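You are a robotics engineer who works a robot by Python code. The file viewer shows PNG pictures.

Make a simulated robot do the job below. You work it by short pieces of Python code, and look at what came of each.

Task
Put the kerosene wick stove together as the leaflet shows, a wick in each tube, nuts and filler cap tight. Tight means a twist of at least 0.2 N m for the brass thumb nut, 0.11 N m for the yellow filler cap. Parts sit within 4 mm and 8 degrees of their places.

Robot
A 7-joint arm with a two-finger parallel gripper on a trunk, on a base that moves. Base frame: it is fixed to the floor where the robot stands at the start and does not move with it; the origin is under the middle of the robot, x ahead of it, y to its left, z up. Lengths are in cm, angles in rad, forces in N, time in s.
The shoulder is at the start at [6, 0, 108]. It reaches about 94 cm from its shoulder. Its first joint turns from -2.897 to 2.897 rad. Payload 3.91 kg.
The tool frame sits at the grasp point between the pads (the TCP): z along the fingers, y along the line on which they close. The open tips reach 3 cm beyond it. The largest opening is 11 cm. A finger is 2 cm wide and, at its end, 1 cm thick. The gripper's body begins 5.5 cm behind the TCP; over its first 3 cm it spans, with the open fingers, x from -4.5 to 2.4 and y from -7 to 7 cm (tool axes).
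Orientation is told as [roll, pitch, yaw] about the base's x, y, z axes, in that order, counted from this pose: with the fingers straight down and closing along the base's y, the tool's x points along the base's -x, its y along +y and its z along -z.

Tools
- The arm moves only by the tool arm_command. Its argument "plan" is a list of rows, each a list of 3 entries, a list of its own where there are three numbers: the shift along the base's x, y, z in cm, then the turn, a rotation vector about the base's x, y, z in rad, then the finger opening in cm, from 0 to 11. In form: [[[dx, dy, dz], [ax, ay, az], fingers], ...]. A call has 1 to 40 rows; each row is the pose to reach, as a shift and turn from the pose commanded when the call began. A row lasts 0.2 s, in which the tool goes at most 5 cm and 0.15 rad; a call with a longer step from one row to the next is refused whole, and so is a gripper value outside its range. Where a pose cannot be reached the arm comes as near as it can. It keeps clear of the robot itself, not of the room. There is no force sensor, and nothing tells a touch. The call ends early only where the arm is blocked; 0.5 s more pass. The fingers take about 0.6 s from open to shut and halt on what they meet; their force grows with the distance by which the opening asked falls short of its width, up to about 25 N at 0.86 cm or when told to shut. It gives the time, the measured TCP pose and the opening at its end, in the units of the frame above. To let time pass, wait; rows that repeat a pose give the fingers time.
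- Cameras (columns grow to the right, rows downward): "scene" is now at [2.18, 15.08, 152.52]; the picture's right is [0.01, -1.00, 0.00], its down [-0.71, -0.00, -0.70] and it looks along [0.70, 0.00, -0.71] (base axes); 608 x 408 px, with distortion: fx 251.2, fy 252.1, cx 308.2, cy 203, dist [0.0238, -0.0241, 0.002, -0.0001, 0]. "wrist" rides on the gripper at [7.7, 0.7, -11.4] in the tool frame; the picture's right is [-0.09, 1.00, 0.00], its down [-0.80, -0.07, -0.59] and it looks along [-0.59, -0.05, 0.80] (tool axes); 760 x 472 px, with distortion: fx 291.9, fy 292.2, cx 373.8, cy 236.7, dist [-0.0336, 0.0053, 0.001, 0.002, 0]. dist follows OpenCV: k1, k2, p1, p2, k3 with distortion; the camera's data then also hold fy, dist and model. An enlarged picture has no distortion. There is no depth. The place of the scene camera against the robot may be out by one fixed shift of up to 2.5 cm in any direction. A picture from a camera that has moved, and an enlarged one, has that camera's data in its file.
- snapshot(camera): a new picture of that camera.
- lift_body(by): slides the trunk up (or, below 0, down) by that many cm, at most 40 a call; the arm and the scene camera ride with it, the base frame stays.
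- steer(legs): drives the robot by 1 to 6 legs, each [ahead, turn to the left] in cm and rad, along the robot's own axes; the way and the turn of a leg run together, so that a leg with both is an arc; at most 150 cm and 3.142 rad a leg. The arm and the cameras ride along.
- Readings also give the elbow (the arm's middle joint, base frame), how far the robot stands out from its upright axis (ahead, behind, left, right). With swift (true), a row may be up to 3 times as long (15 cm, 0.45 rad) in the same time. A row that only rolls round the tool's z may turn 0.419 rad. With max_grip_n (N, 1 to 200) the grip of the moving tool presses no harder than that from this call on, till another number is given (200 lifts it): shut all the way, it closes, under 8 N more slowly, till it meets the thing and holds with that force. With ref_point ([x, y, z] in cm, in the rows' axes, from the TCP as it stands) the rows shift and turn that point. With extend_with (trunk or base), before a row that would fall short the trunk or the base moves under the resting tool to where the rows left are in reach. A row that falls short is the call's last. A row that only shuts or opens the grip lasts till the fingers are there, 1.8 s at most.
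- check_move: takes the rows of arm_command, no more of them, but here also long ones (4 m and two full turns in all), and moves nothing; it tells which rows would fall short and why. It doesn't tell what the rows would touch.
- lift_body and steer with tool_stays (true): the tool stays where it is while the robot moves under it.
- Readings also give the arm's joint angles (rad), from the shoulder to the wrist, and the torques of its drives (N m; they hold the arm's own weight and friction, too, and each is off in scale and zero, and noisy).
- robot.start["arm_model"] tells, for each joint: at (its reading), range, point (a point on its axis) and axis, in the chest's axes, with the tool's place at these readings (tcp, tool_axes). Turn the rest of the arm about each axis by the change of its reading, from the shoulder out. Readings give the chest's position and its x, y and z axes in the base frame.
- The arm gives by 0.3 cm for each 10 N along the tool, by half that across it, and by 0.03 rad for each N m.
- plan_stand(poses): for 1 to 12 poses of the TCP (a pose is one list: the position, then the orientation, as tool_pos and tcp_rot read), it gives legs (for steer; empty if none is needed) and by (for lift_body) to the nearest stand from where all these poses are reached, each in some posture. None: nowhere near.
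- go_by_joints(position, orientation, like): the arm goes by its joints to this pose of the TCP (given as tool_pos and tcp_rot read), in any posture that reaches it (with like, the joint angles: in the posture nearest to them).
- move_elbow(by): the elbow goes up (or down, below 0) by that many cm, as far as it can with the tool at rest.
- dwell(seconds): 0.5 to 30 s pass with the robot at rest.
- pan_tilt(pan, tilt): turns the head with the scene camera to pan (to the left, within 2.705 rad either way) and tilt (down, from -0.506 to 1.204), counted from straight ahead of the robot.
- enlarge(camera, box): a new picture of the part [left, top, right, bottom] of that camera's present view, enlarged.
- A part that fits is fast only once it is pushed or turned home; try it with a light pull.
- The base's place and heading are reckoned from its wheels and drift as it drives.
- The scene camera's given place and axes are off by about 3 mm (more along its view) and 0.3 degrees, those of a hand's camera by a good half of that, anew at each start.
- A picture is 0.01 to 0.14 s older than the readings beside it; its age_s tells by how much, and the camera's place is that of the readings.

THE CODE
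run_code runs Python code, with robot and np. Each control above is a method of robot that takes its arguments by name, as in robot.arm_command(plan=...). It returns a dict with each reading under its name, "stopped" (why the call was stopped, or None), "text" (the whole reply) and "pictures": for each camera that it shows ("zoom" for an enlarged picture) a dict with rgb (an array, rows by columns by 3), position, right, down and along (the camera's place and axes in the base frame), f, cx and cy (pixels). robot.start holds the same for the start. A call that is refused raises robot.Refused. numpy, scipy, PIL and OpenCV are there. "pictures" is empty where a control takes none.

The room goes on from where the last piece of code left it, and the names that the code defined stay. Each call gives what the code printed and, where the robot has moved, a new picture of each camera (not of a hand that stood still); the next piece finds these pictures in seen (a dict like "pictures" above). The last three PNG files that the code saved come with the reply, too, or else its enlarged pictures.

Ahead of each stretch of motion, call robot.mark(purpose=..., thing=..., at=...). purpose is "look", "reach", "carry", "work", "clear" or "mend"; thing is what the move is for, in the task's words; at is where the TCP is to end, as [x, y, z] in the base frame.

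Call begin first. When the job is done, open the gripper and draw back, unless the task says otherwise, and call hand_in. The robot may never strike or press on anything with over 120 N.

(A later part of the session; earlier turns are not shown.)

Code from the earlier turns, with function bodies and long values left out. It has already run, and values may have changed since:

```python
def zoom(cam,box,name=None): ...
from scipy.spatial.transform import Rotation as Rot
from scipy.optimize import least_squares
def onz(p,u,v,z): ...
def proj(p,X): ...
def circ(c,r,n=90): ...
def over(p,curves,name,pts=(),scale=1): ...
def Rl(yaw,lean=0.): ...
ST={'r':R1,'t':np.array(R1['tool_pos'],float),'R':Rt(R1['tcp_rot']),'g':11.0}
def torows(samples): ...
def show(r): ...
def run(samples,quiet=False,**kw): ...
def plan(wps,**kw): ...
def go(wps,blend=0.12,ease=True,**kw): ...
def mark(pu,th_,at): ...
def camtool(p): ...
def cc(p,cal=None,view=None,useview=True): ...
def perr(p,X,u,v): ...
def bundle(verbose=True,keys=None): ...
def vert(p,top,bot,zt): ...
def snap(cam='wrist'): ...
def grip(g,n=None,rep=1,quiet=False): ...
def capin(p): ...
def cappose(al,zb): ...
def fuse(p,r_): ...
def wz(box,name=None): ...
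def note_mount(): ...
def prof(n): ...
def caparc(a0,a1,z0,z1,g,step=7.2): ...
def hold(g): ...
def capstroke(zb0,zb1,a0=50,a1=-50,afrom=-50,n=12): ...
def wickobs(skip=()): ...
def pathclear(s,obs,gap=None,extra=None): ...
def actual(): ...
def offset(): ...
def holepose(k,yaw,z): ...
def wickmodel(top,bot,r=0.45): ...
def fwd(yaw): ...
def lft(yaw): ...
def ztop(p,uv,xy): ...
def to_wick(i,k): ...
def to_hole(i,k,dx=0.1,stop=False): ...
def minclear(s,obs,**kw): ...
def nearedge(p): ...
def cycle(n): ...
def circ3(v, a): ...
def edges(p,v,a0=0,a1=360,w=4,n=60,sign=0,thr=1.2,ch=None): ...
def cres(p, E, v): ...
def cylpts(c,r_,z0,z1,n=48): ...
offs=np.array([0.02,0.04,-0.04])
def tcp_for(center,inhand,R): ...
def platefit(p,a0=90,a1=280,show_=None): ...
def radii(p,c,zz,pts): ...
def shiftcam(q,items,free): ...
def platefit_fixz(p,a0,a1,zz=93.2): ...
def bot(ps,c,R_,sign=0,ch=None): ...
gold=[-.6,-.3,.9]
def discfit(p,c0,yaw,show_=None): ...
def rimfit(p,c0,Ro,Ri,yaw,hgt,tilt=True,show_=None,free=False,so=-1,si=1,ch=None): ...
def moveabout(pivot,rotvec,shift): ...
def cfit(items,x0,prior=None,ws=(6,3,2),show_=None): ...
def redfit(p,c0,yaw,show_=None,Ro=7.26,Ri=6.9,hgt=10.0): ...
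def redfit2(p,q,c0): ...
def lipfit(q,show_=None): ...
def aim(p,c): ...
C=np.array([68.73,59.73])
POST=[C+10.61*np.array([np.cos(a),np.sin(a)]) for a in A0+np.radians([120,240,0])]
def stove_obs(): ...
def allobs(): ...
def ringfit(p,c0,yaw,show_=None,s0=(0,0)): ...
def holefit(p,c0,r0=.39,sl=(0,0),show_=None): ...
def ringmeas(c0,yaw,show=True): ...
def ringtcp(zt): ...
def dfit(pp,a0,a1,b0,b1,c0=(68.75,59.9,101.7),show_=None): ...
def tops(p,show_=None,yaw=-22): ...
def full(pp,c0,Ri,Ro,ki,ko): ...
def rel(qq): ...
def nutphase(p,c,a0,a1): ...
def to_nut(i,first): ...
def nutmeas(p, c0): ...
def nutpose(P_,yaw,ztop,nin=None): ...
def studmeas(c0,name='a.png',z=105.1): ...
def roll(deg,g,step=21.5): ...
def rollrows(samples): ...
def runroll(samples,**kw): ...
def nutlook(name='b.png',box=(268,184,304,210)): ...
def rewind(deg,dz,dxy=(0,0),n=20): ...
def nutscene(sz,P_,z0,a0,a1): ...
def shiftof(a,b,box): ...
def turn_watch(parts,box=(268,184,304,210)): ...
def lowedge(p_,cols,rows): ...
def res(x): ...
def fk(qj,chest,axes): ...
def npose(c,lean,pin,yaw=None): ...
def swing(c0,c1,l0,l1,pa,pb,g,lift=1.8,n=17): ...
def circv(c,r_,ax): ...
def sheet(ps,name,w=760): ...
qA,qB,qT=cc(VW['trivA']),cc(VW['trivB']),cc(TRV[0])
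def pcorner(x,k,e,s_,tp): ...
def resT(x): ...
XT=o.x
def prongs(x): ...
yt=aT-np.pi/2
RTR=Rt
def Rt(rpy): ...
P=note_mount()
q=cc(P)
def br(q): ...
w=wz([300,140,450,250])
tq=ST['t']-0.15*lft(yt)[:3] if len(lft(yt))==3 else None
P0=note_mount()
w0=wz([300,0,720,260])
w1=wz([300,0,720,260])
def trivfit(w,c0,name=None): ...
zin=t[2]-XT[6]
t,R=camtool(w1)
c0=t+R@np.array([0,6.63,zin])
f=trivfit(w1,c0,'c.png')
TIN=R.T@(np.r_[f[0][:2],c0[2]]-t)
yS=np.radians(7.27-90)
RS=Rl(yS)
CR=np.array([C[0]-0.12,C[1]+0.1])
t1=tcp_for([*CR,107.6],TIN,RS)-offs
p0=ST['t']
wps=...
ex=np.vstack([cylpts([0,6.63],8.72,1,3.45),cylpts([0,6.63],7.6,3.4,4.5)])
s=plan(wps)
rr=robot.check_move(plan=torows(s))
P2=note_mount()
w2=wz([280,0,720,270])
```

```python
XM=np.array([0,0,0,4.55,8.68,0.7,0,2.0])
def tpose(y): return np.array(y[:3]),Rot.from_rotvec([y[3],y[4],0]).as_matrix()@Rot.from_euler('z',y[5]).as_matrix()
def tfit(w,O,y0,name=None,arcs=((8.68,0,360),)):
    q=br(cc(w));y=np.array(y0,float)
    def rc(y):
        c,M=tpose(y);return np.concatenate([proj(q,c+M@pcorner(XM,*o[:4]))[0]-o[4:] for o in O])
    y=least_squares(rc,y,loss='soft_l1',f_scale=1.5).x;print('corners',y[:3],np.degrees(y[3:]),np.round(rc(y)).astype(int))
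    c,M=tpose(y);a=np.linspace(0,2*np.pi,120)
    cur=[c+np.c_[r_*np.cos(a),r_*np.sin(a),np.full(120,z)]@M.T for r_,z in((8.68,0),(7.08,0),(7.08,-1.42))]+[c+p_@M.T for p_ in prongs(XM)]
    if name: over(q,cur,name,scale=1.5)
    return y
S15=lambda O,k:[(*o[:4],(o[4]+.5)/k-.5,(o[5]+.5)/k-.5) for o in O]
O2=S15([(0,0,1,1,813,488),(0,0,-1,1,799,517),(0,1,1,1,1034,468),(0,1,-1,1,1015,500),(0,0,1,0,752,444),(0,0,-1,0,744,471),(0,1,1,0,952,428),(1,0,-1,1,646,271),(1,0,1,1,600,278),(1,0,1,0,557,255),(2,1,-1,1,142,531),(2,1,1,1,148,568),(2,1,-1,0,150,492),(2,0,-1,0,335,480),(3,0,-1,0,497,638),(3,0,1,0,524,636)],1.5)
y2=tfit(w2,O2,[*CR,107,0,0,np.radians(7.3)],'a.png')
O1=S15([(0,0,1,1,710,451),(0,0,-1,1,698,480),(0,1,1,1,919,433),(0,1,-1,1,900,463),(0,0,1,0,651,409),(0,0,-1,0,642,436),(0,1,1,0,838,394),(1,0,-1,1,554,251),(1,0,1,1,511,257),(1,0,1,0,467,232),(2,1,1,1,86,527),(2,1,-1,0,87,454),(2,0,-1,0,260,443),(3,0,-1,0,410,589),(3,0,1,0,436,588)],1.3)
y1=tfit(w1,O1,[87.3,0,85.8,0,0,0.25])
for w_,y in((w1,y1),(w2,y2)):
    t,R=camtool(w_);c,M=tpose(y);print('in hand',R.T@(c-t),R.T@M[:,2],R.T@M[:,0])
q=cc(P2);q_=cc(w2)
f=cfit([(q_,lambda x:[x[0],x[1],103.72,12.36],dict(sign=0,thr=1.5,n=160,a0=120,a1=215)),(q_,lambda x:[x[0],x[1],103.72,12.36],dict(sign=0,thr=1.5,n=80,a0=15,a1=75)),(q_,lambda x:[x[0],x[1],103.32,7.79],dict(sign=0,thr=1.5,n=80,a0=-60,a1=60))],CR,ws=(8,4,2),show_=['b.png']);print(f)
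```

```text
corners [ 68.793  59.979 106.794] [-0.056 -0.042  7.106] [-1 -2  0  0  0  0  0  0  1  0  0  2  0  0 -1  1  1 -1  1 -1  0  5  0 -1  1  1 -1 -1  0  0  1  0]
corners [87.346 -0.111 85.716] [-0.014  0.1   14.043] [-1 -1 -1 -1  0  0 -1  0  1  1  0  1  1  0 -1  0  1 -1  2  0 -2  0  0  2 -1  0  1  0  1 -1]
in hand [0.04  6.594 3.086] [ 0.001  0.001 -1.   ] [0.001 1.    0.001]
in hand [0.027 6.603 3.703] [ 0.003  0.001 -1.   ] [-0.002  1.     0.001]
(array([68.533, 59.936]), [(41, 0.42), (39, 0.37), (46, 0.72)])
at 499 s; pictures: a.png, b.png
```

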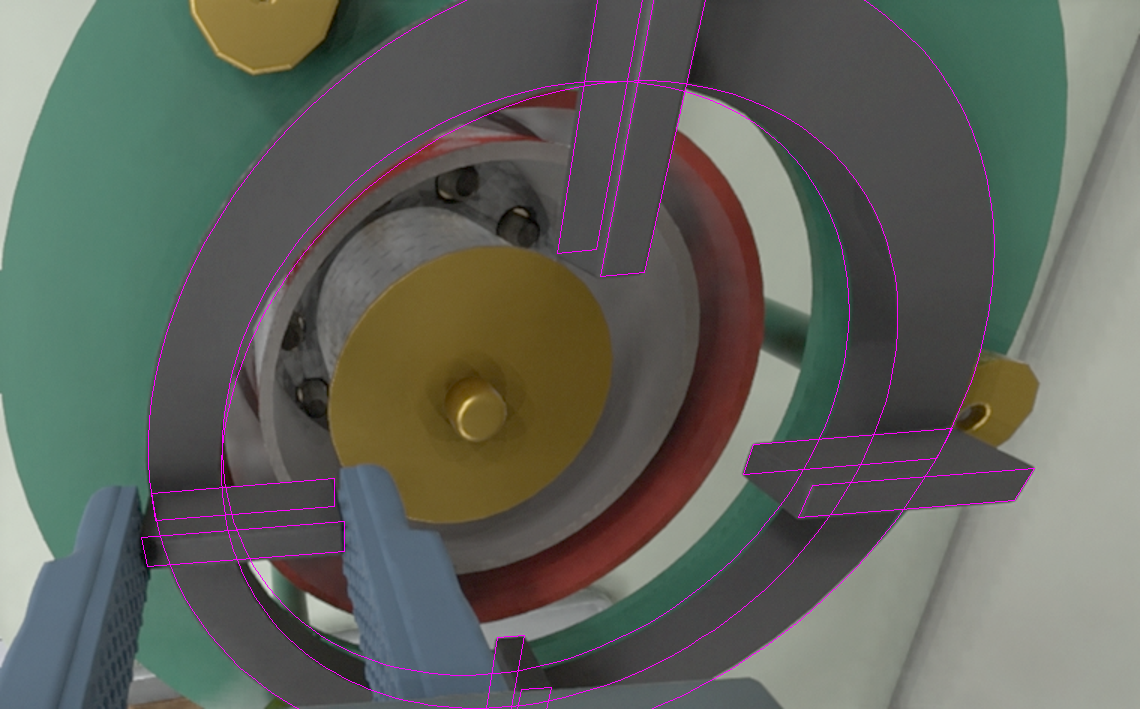

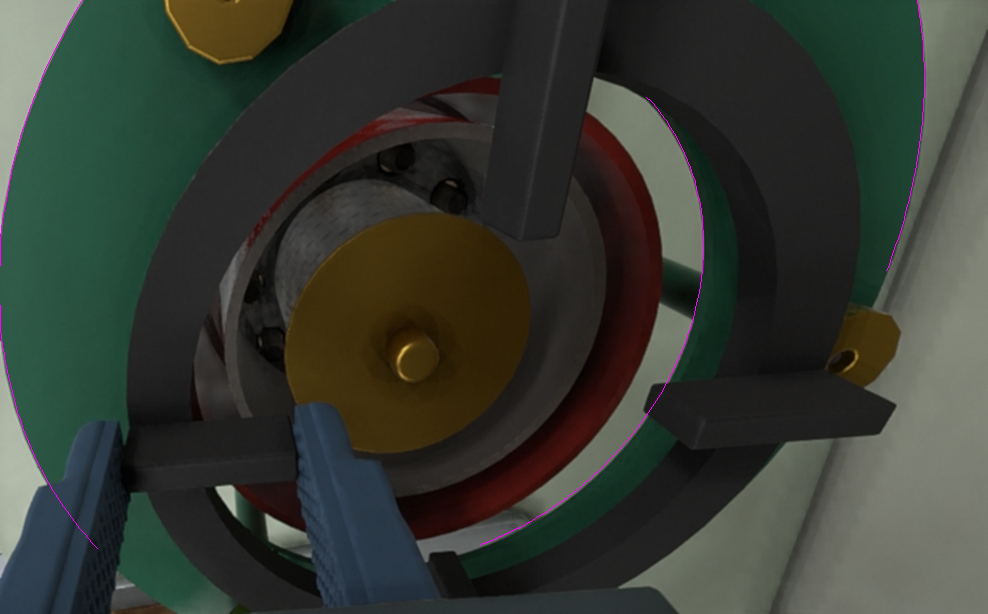

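```python
f=cfit([(q_,lambda x:[x[0],x[1],x[2],12.36],dict(sign=0,thr=1.5,n=160,a0=120,a1=205)),(q_,lambda x:[x[0],x[1],x[2],12.36],dict(sign=0,thr=1.5,n=80,a0=15,a1=75)),(q_,lambda x:[x[0],x[1],x[2]-.4,7.79],dict(sign=0,thr=1.5,n=80,a0=-60,a1=50))],[68.53,59.94,103.72],ws=(4,2));print(f)
rc_=0.5*(f[0]+[68.533,59.936,103.72])
d=np.r_[rc_[:2]+[0.04,-0.03]-y2[:2],0];dz=y2[2]-(rc_[2]+0.4);print(d,dz)
assert np.linalg.norm(d)<0.4 and 2.4<dz<2.95
p0=ST['t'].copy();p1=p0+d-[0,0,dz+0.18]
mark('carry','black pan support',p1)
go([(p0+d-[0,0,0.8],RS,0,0.8),(p1,RS,0,0.55)])
P3=note_mount();w3_=wz([280,0,720,270]);sheet([w3_],'a.png',1140);sz=zoom('scene',[210,160,315,235],'b.png')
```

```text
(array([ 68.504,  59.868, 103.807]), [(71, 0.01), (39, 0.23), (75, 0.01)])
[-0.234 -0.107  0.   ] 2.630760925879997
t 501.1 tcp [ 61.94  58.85 108.06] rot [0.001, 0.001, -1.445] gap 4.15 | err [0.036 0.08  0.185] [ 0.001 -0.001 -0.001] stop None
   q [0.183, 1.122, 1.445, 1.55, 2.023, -1.466, -0.096] tau [0.21, -15.22, 6.54, -2.07, -0.36, 0.43, 0.07] chest z 114.54
at 501 s; pictures: scene, wrist, a.png, b.png
```

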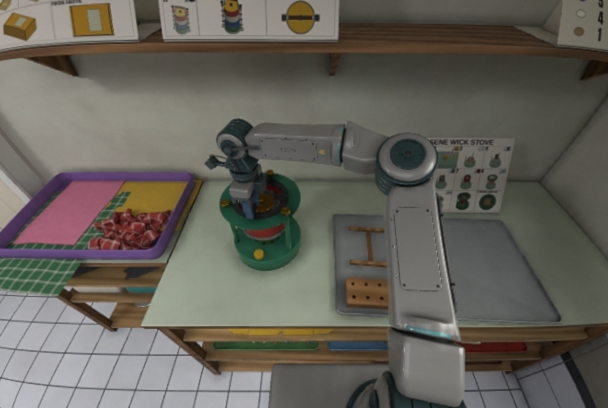

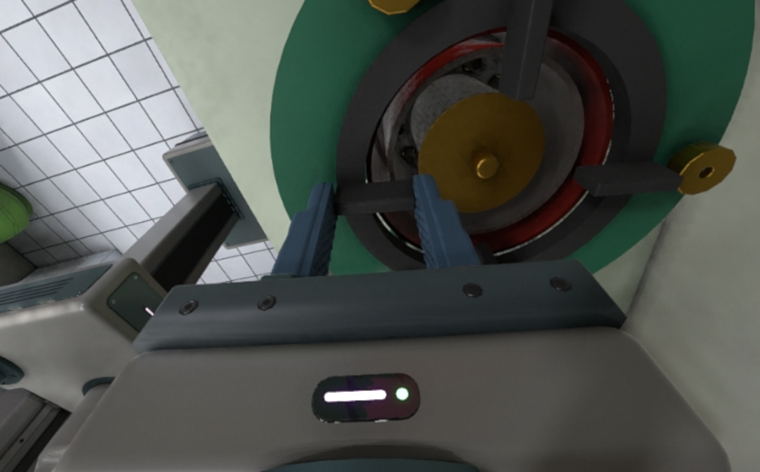

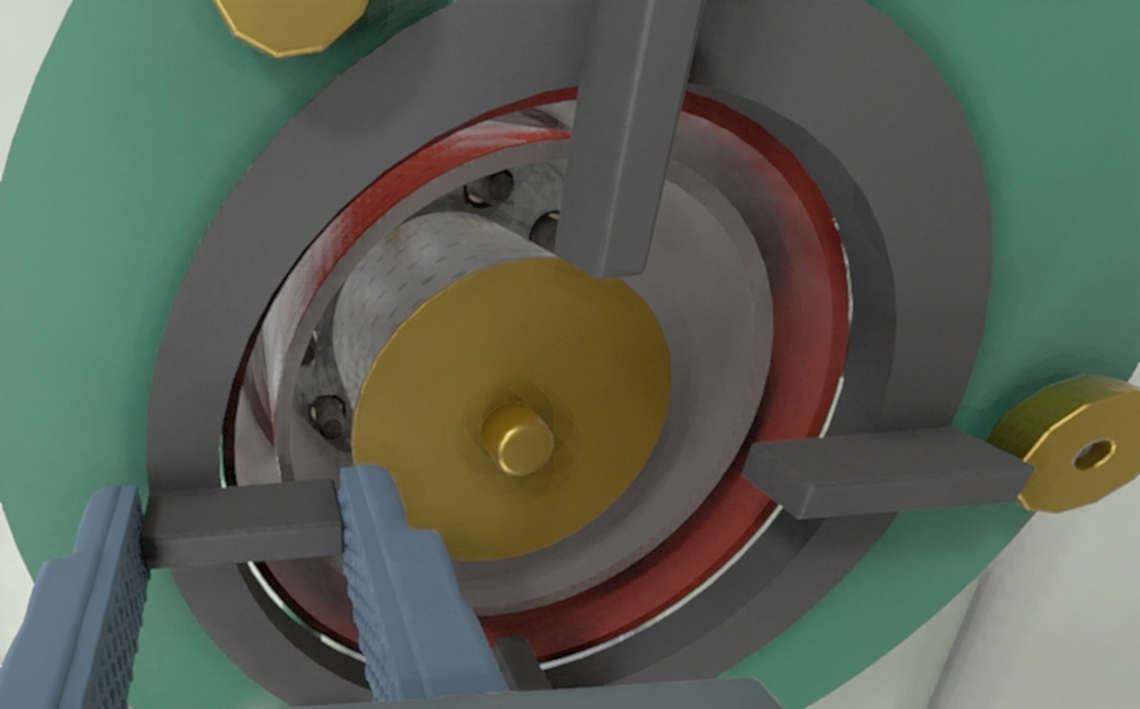

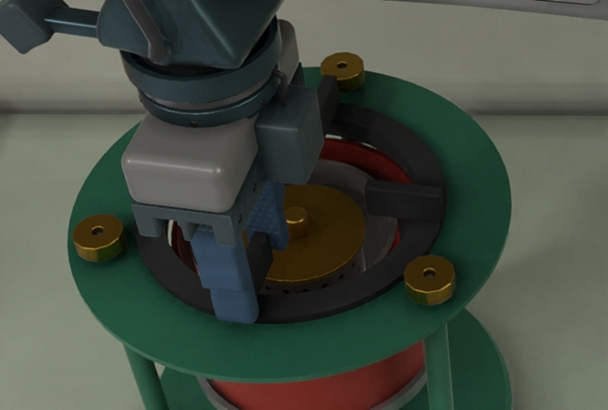

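```python
q=br(qB);a=aim(q,[*XT[:2],81.8])
f=cfit([(q,lambda x:[x[0],x[1],XT[6],8.68],dict(sign=0,thr=.6,n=120,a0=215,a1=275)),(q,lambda x:[x[0],x[1],XT[6],7.08],dict(sign=0,thr=.6,n=120,a0=120,a1=185)),(q,lambda x:[x[0],x[1],XT[6]-x[2],8.68],dict(sign=1,thr=.8,n=120,a0=135,a1=185))],[*XT[:2],0.55],ws=(6,3,2),show_=['c.png']);print(f)
y3=tfit(w3_,O2,y2)
q_=cc(w3_)
f=cfit([(cc(P3),lambda x:[x[0],x[1],x[2],12.36],dict(sign=0,thr=1.5,n=160,a0=150,a1=185)),(cc(P3),lambda x:[x[0],x[1],x[2],12.36],dict(sign=0,thr=1.5,n=80,a0=15,a1=55)),(cc(P3),lambda x:[x[0],x[1],x[2],12.36],dict(sign=0,thr=1.5,n=80,a0=-45,a1=-10))],[68.53,59.9,103.72],ws=(5,3,2),show_=['a.png']);print(f)
sz=zoom('scene',[240,200,292,226]);sheet([sz],'b.png',1000)
```

```text
(array([87.407, -0.143,  0.481]), [(120, 0.25), (118, 0.24), (120, 0.24)])
corners [ 68.483  59.783 104.352] [-0.052 -0.032  7.073] [-1 -2  0  0  0  0  0  0  1  0  0  2  0  0 -1  1  1 -1  1 -1  0  5  0 -1  1  1 -1 -1  0  0  1  0]
(array([ 68.507,  59.884, 103.869]), [(160, 0.0), (53, 0.0), (65, 0.01)])
at 501 s; pictures: c.png, a.png, b.png
```

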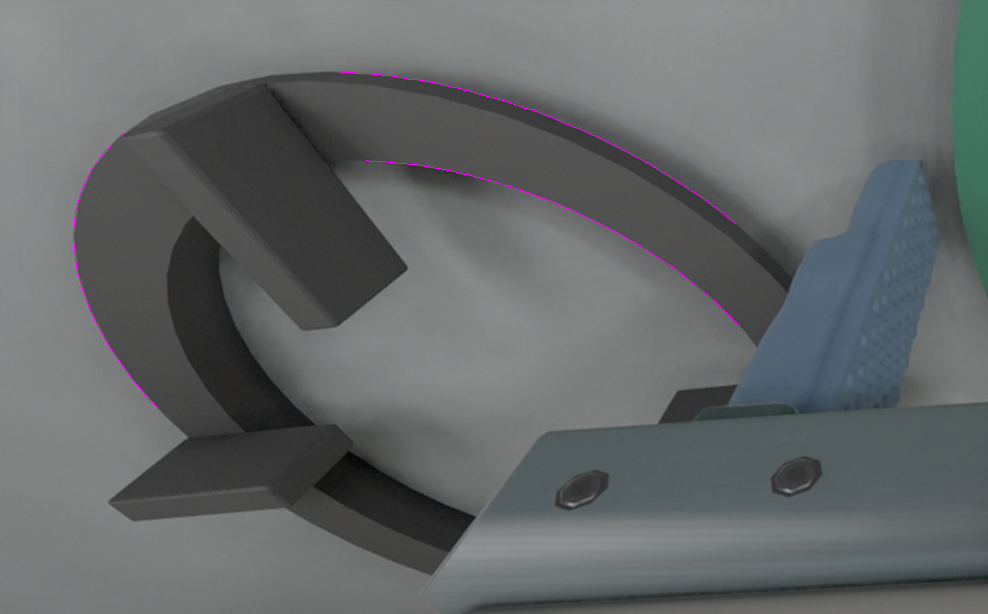

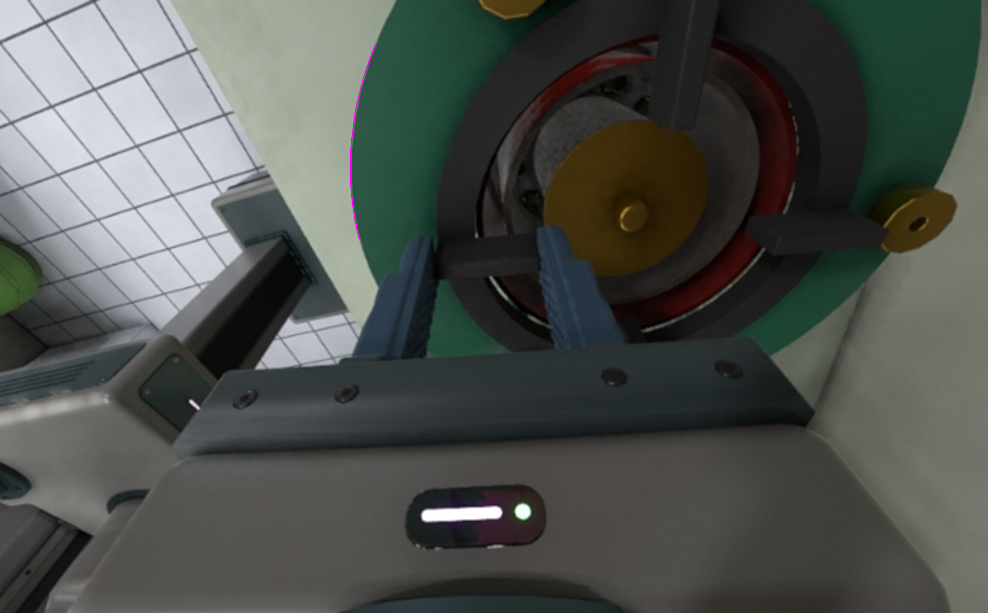

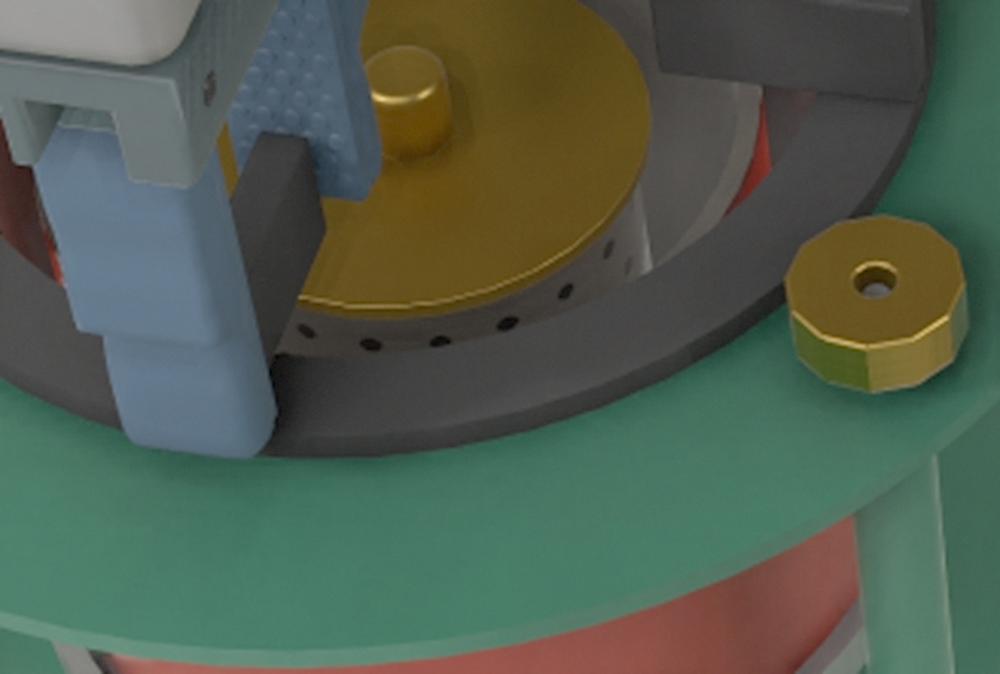

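```python
wi_=wz([350,10,640,270]);q=br(cc(wi_));dzc=103.87-103.72
res_={}
for nm,z,r_,arcs in [('disc',101.72,None,[(-60,140)]),('outer',101.98,None,[(-60,170)])]:
    pass
P_=[(q,lambda x:[x[0],x[1],101.72+dzc,x[2]],dict(sign=0,thr=1.5,n=100,a0=-60,a1=170))]
c_=onz(q,*proj(q,[68.64,59.78,101.87])[0],101.87)
over(q,[circ([68.64,59.78,101.87],3.8),circ([68.64,59.78,102.13],5.6),circ([68.64,59.78,102.6],6.9),circ([68.64,59.78,102.6],7.26)],'a.png',scale=1.5,pts=[[68.64,59.78,103.25]])
```

```text
at 501 s; pictures: a.png
```

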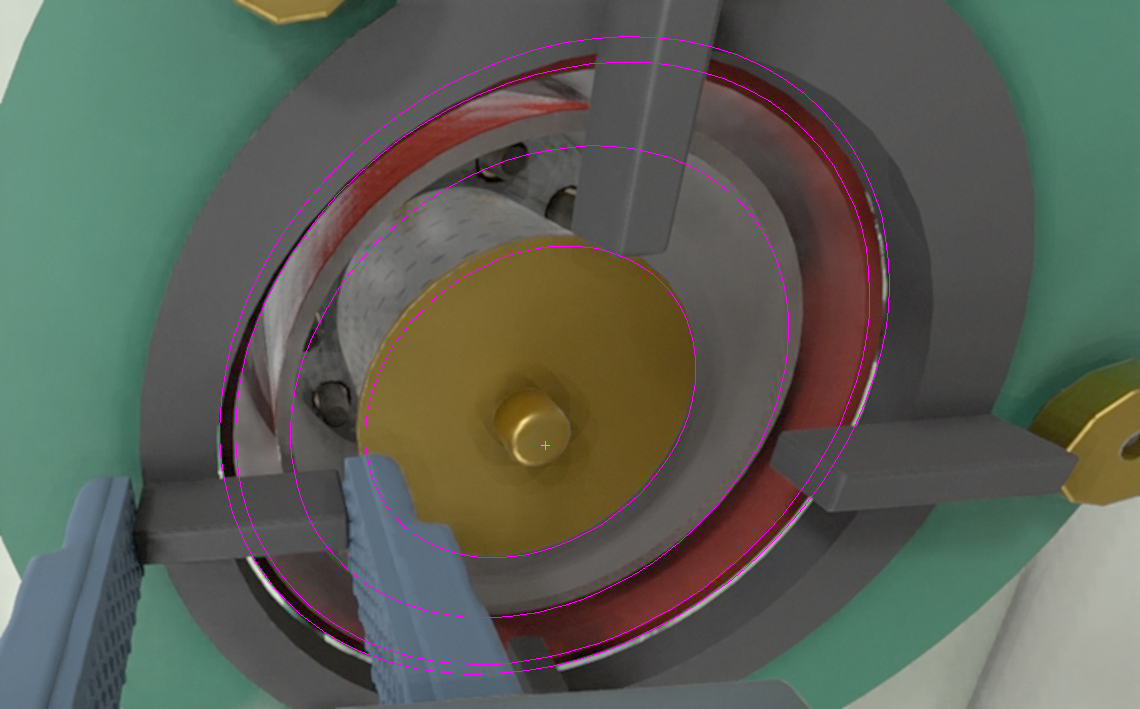

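```python
zf=103.87-103.72
b=cfit([(q,lambda x:[x[0],x[1],x[2],6.9],dict(sign=0,thr=.6,n=60,a0=-75,a1=-15)),(q,lambda x:[x[0],x[1],x[2],6.9],dict(sign=0,thr=.6,n=60,a0=15,a1=75)),(q,lambda x:[x[0],x[1],x[2],6.9],dict(sign=0,thr=.6,n=60,a0=110,a1=180))],[68.64,59.85,102.6],ws=(4,3,2));print('casing',b)
c=cfit([(q,lambda x:[x[0],x[1],x[2],5.9],dict(sign=0,thr=.5,n=80,a0=-85,a1=75)),(q,lambda x:[x[0],x[1],x[2],5.55],dict(sign=0,thr=.5,n=80,a0=110,a1=180)),(q,lambda x:[x[0],x[1],x[2],5.9],dict(sign=0,thr=.5,n=80,a0=110,a1=180))],[68.62,60.08,102.13],ws=(4,3,2),show_=['a.png']);print('outer sleeve',c)
d=cfit([(q,lambda x:[x[0],x[1],x[2],3.89],dict(ch=gold,n=80,a0=-90,a1=55)),(q,lambda x:[x[0],x[1],x[2]-.3,3.89],dict(ch=gold,n=40,a0=100,a1=150))],[68.62,59.9,101.87],ws=(6,3,2));print('disc',d)
wF=wz([660,130,750,205]);qF=cc(wF);nF=nutmeas(wF,np.r_[POST[2],105.36+zf]);print('nut F',nF[0],nF[2],nF[0][:2]-POST[2]);over(qF,[circ(nF[0],1.33),circ(nF[0],.36)],'b.png')
wL=wz([350,0,440,60]);qL=cc(wL);over(qL,[circ([*POST[0],105.36+zf],1.33)],'c.png')
```

```text
casing (array([ 68.604,  59.802, 102.662]), [(59, 0.48), (22, 0.42), (51, 0.42)])
outer sleeve (array([ 68.569,  60.055, 101.976]), [(79, 0.02), (72, 0.27), (68, 0.27)])
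disc (array([ 68.605,  59.798, 101.639]), [(80, 0.05), (40, 0.24)])
nut F [ 79.069  61.148 105.51 ] 1.2777804313889147 [-0.186  0.075]
at 501 s; pictures: a.png, b.png, c.png
```

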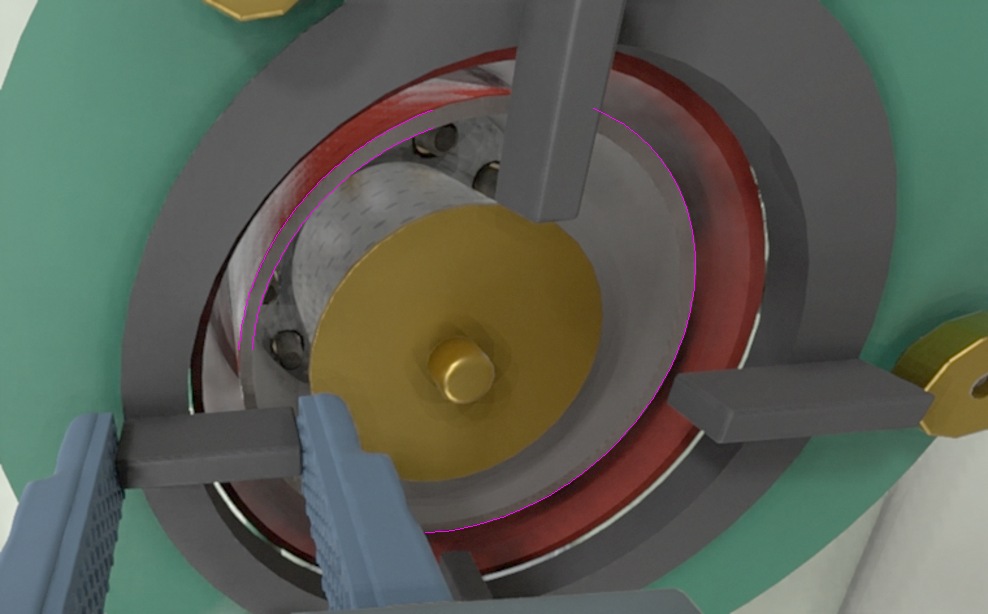

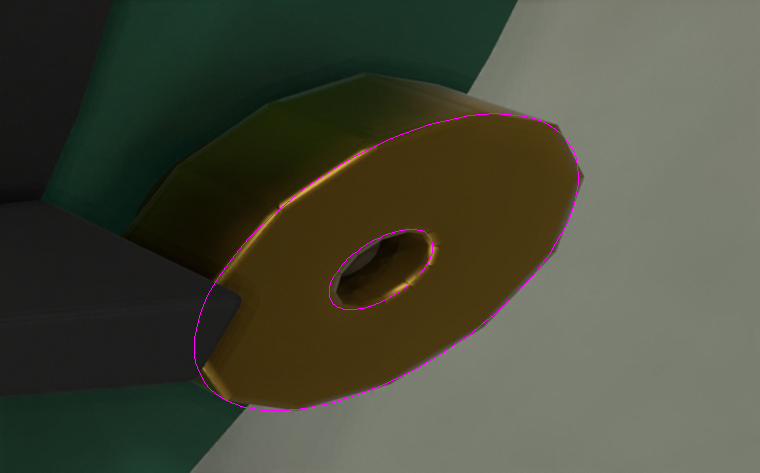

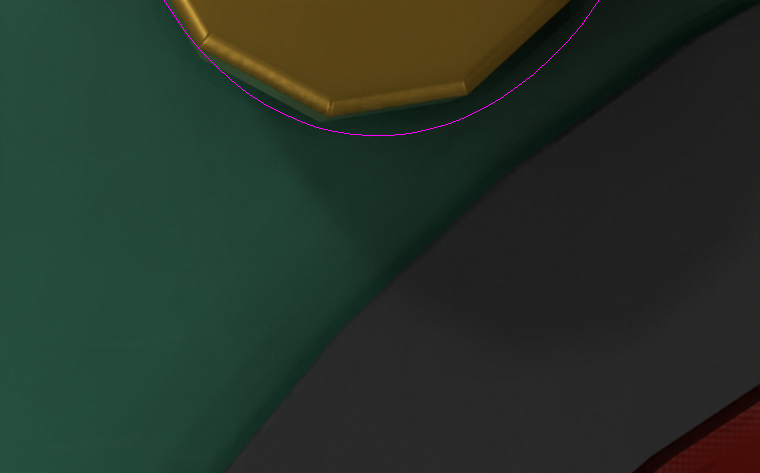

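```python
p0=ST['t'].copy();pe=np.array([52,30,114.])
mark('clear','black pan support',pe)
run([(p0+[0,0,0.12],RS,5.4)])
wps=[(p0+[0,0,4.2],RS,5.4,2.2),(p0+[-3,-7,6],RS,7),(pe,RS,8)]
s=plan(wps);rr=robot.check_move(plan=torows(s));print(rr['text']);assert 'every row' in rr['text']
run(s)
sF=zoom('scene',[205,162,320,278]);sheet([sF],'a.png',900)
sG=zoom('scene',[235,222,295,272]);sheet([sG],'b.png',900)
sH=zoom('scene',[400,135,520,218],'c.png')
```

```text
t 502.0 tcp [ 61.88  58.83 107.9 ] rot [0.001, 0.001, -1.445] gap 5.36 | err [-0.024  0.06  -0.095] [ 0.001 -0.001 -0.001] stop None
   q [0.185, 1.122, 1.445, 1.553, 2.023, -1.463, -0.096] tau [0.57, -16.19, 6.97, -2.24, -0.13, 0.11, 0.06] chest z 114.52
every row is in reach
t 505.0 tcp [ 52.01  29.93 113.92] rot [0.005, 0.001, -1.444] gap 8.01 | err [ 0.01 -0.07 -0.08] [ 0.002 -0.005 -0.   ] stop None
   q [1.127, 1.051, 2.014, 2.335, 2.232, -1.494, -0.11] tau [-0.36, -9.59, 5.08, -3.7, 0.08, -0.05, 0.02] chest z 114.5
at 505 s; pictures: scene, wrist, a.png, b.png, c.png
```

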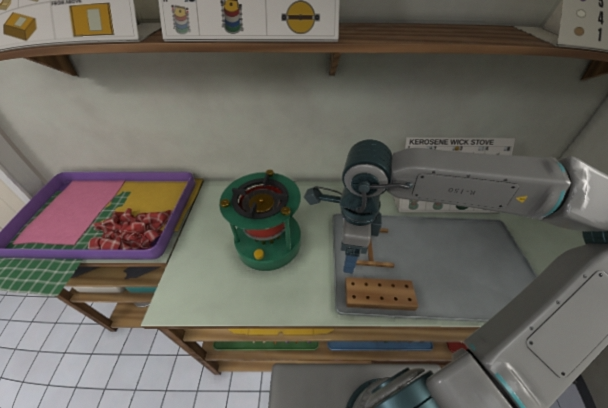

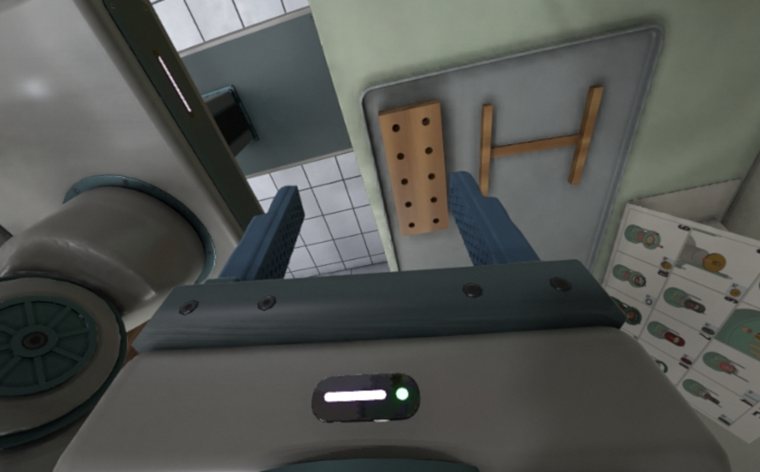

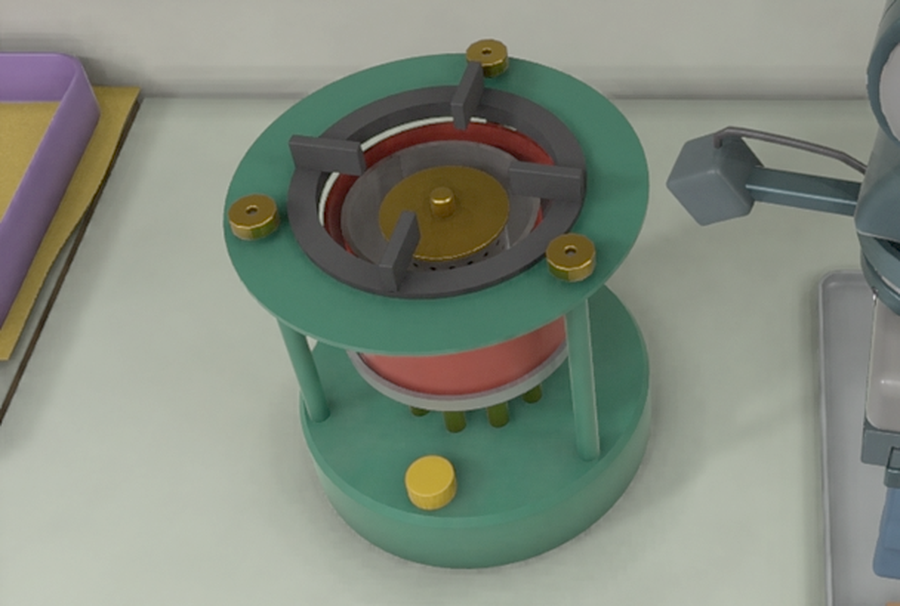

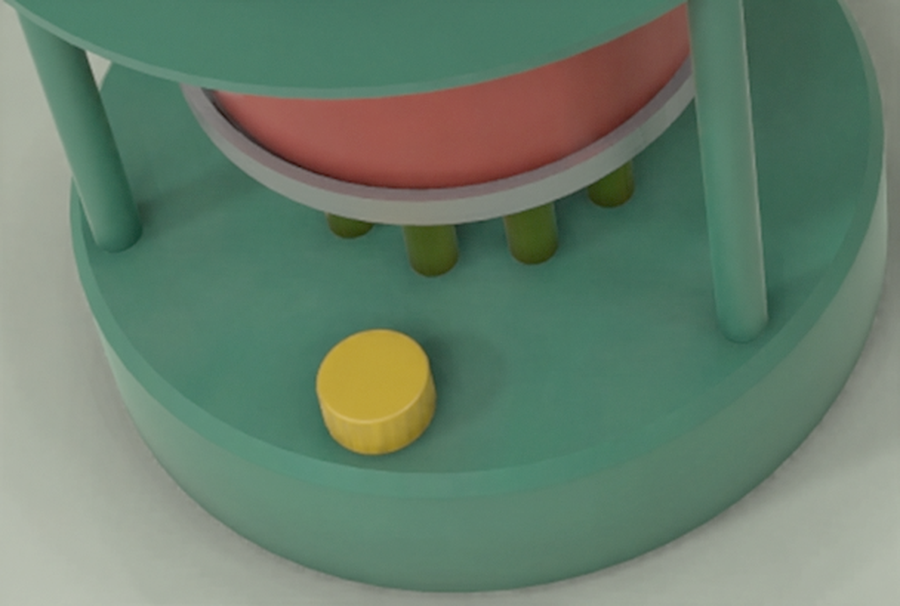

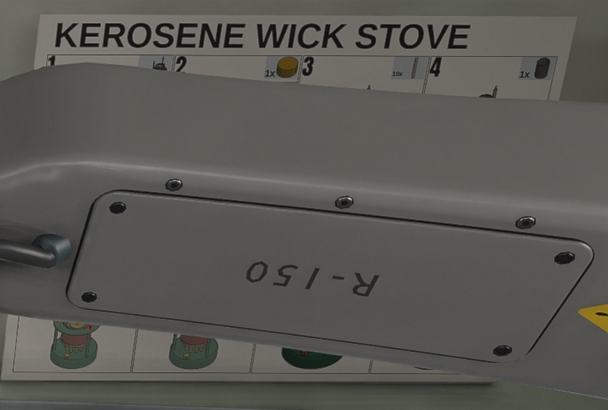

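Request:
hand_in()

```text
Handed in.
```

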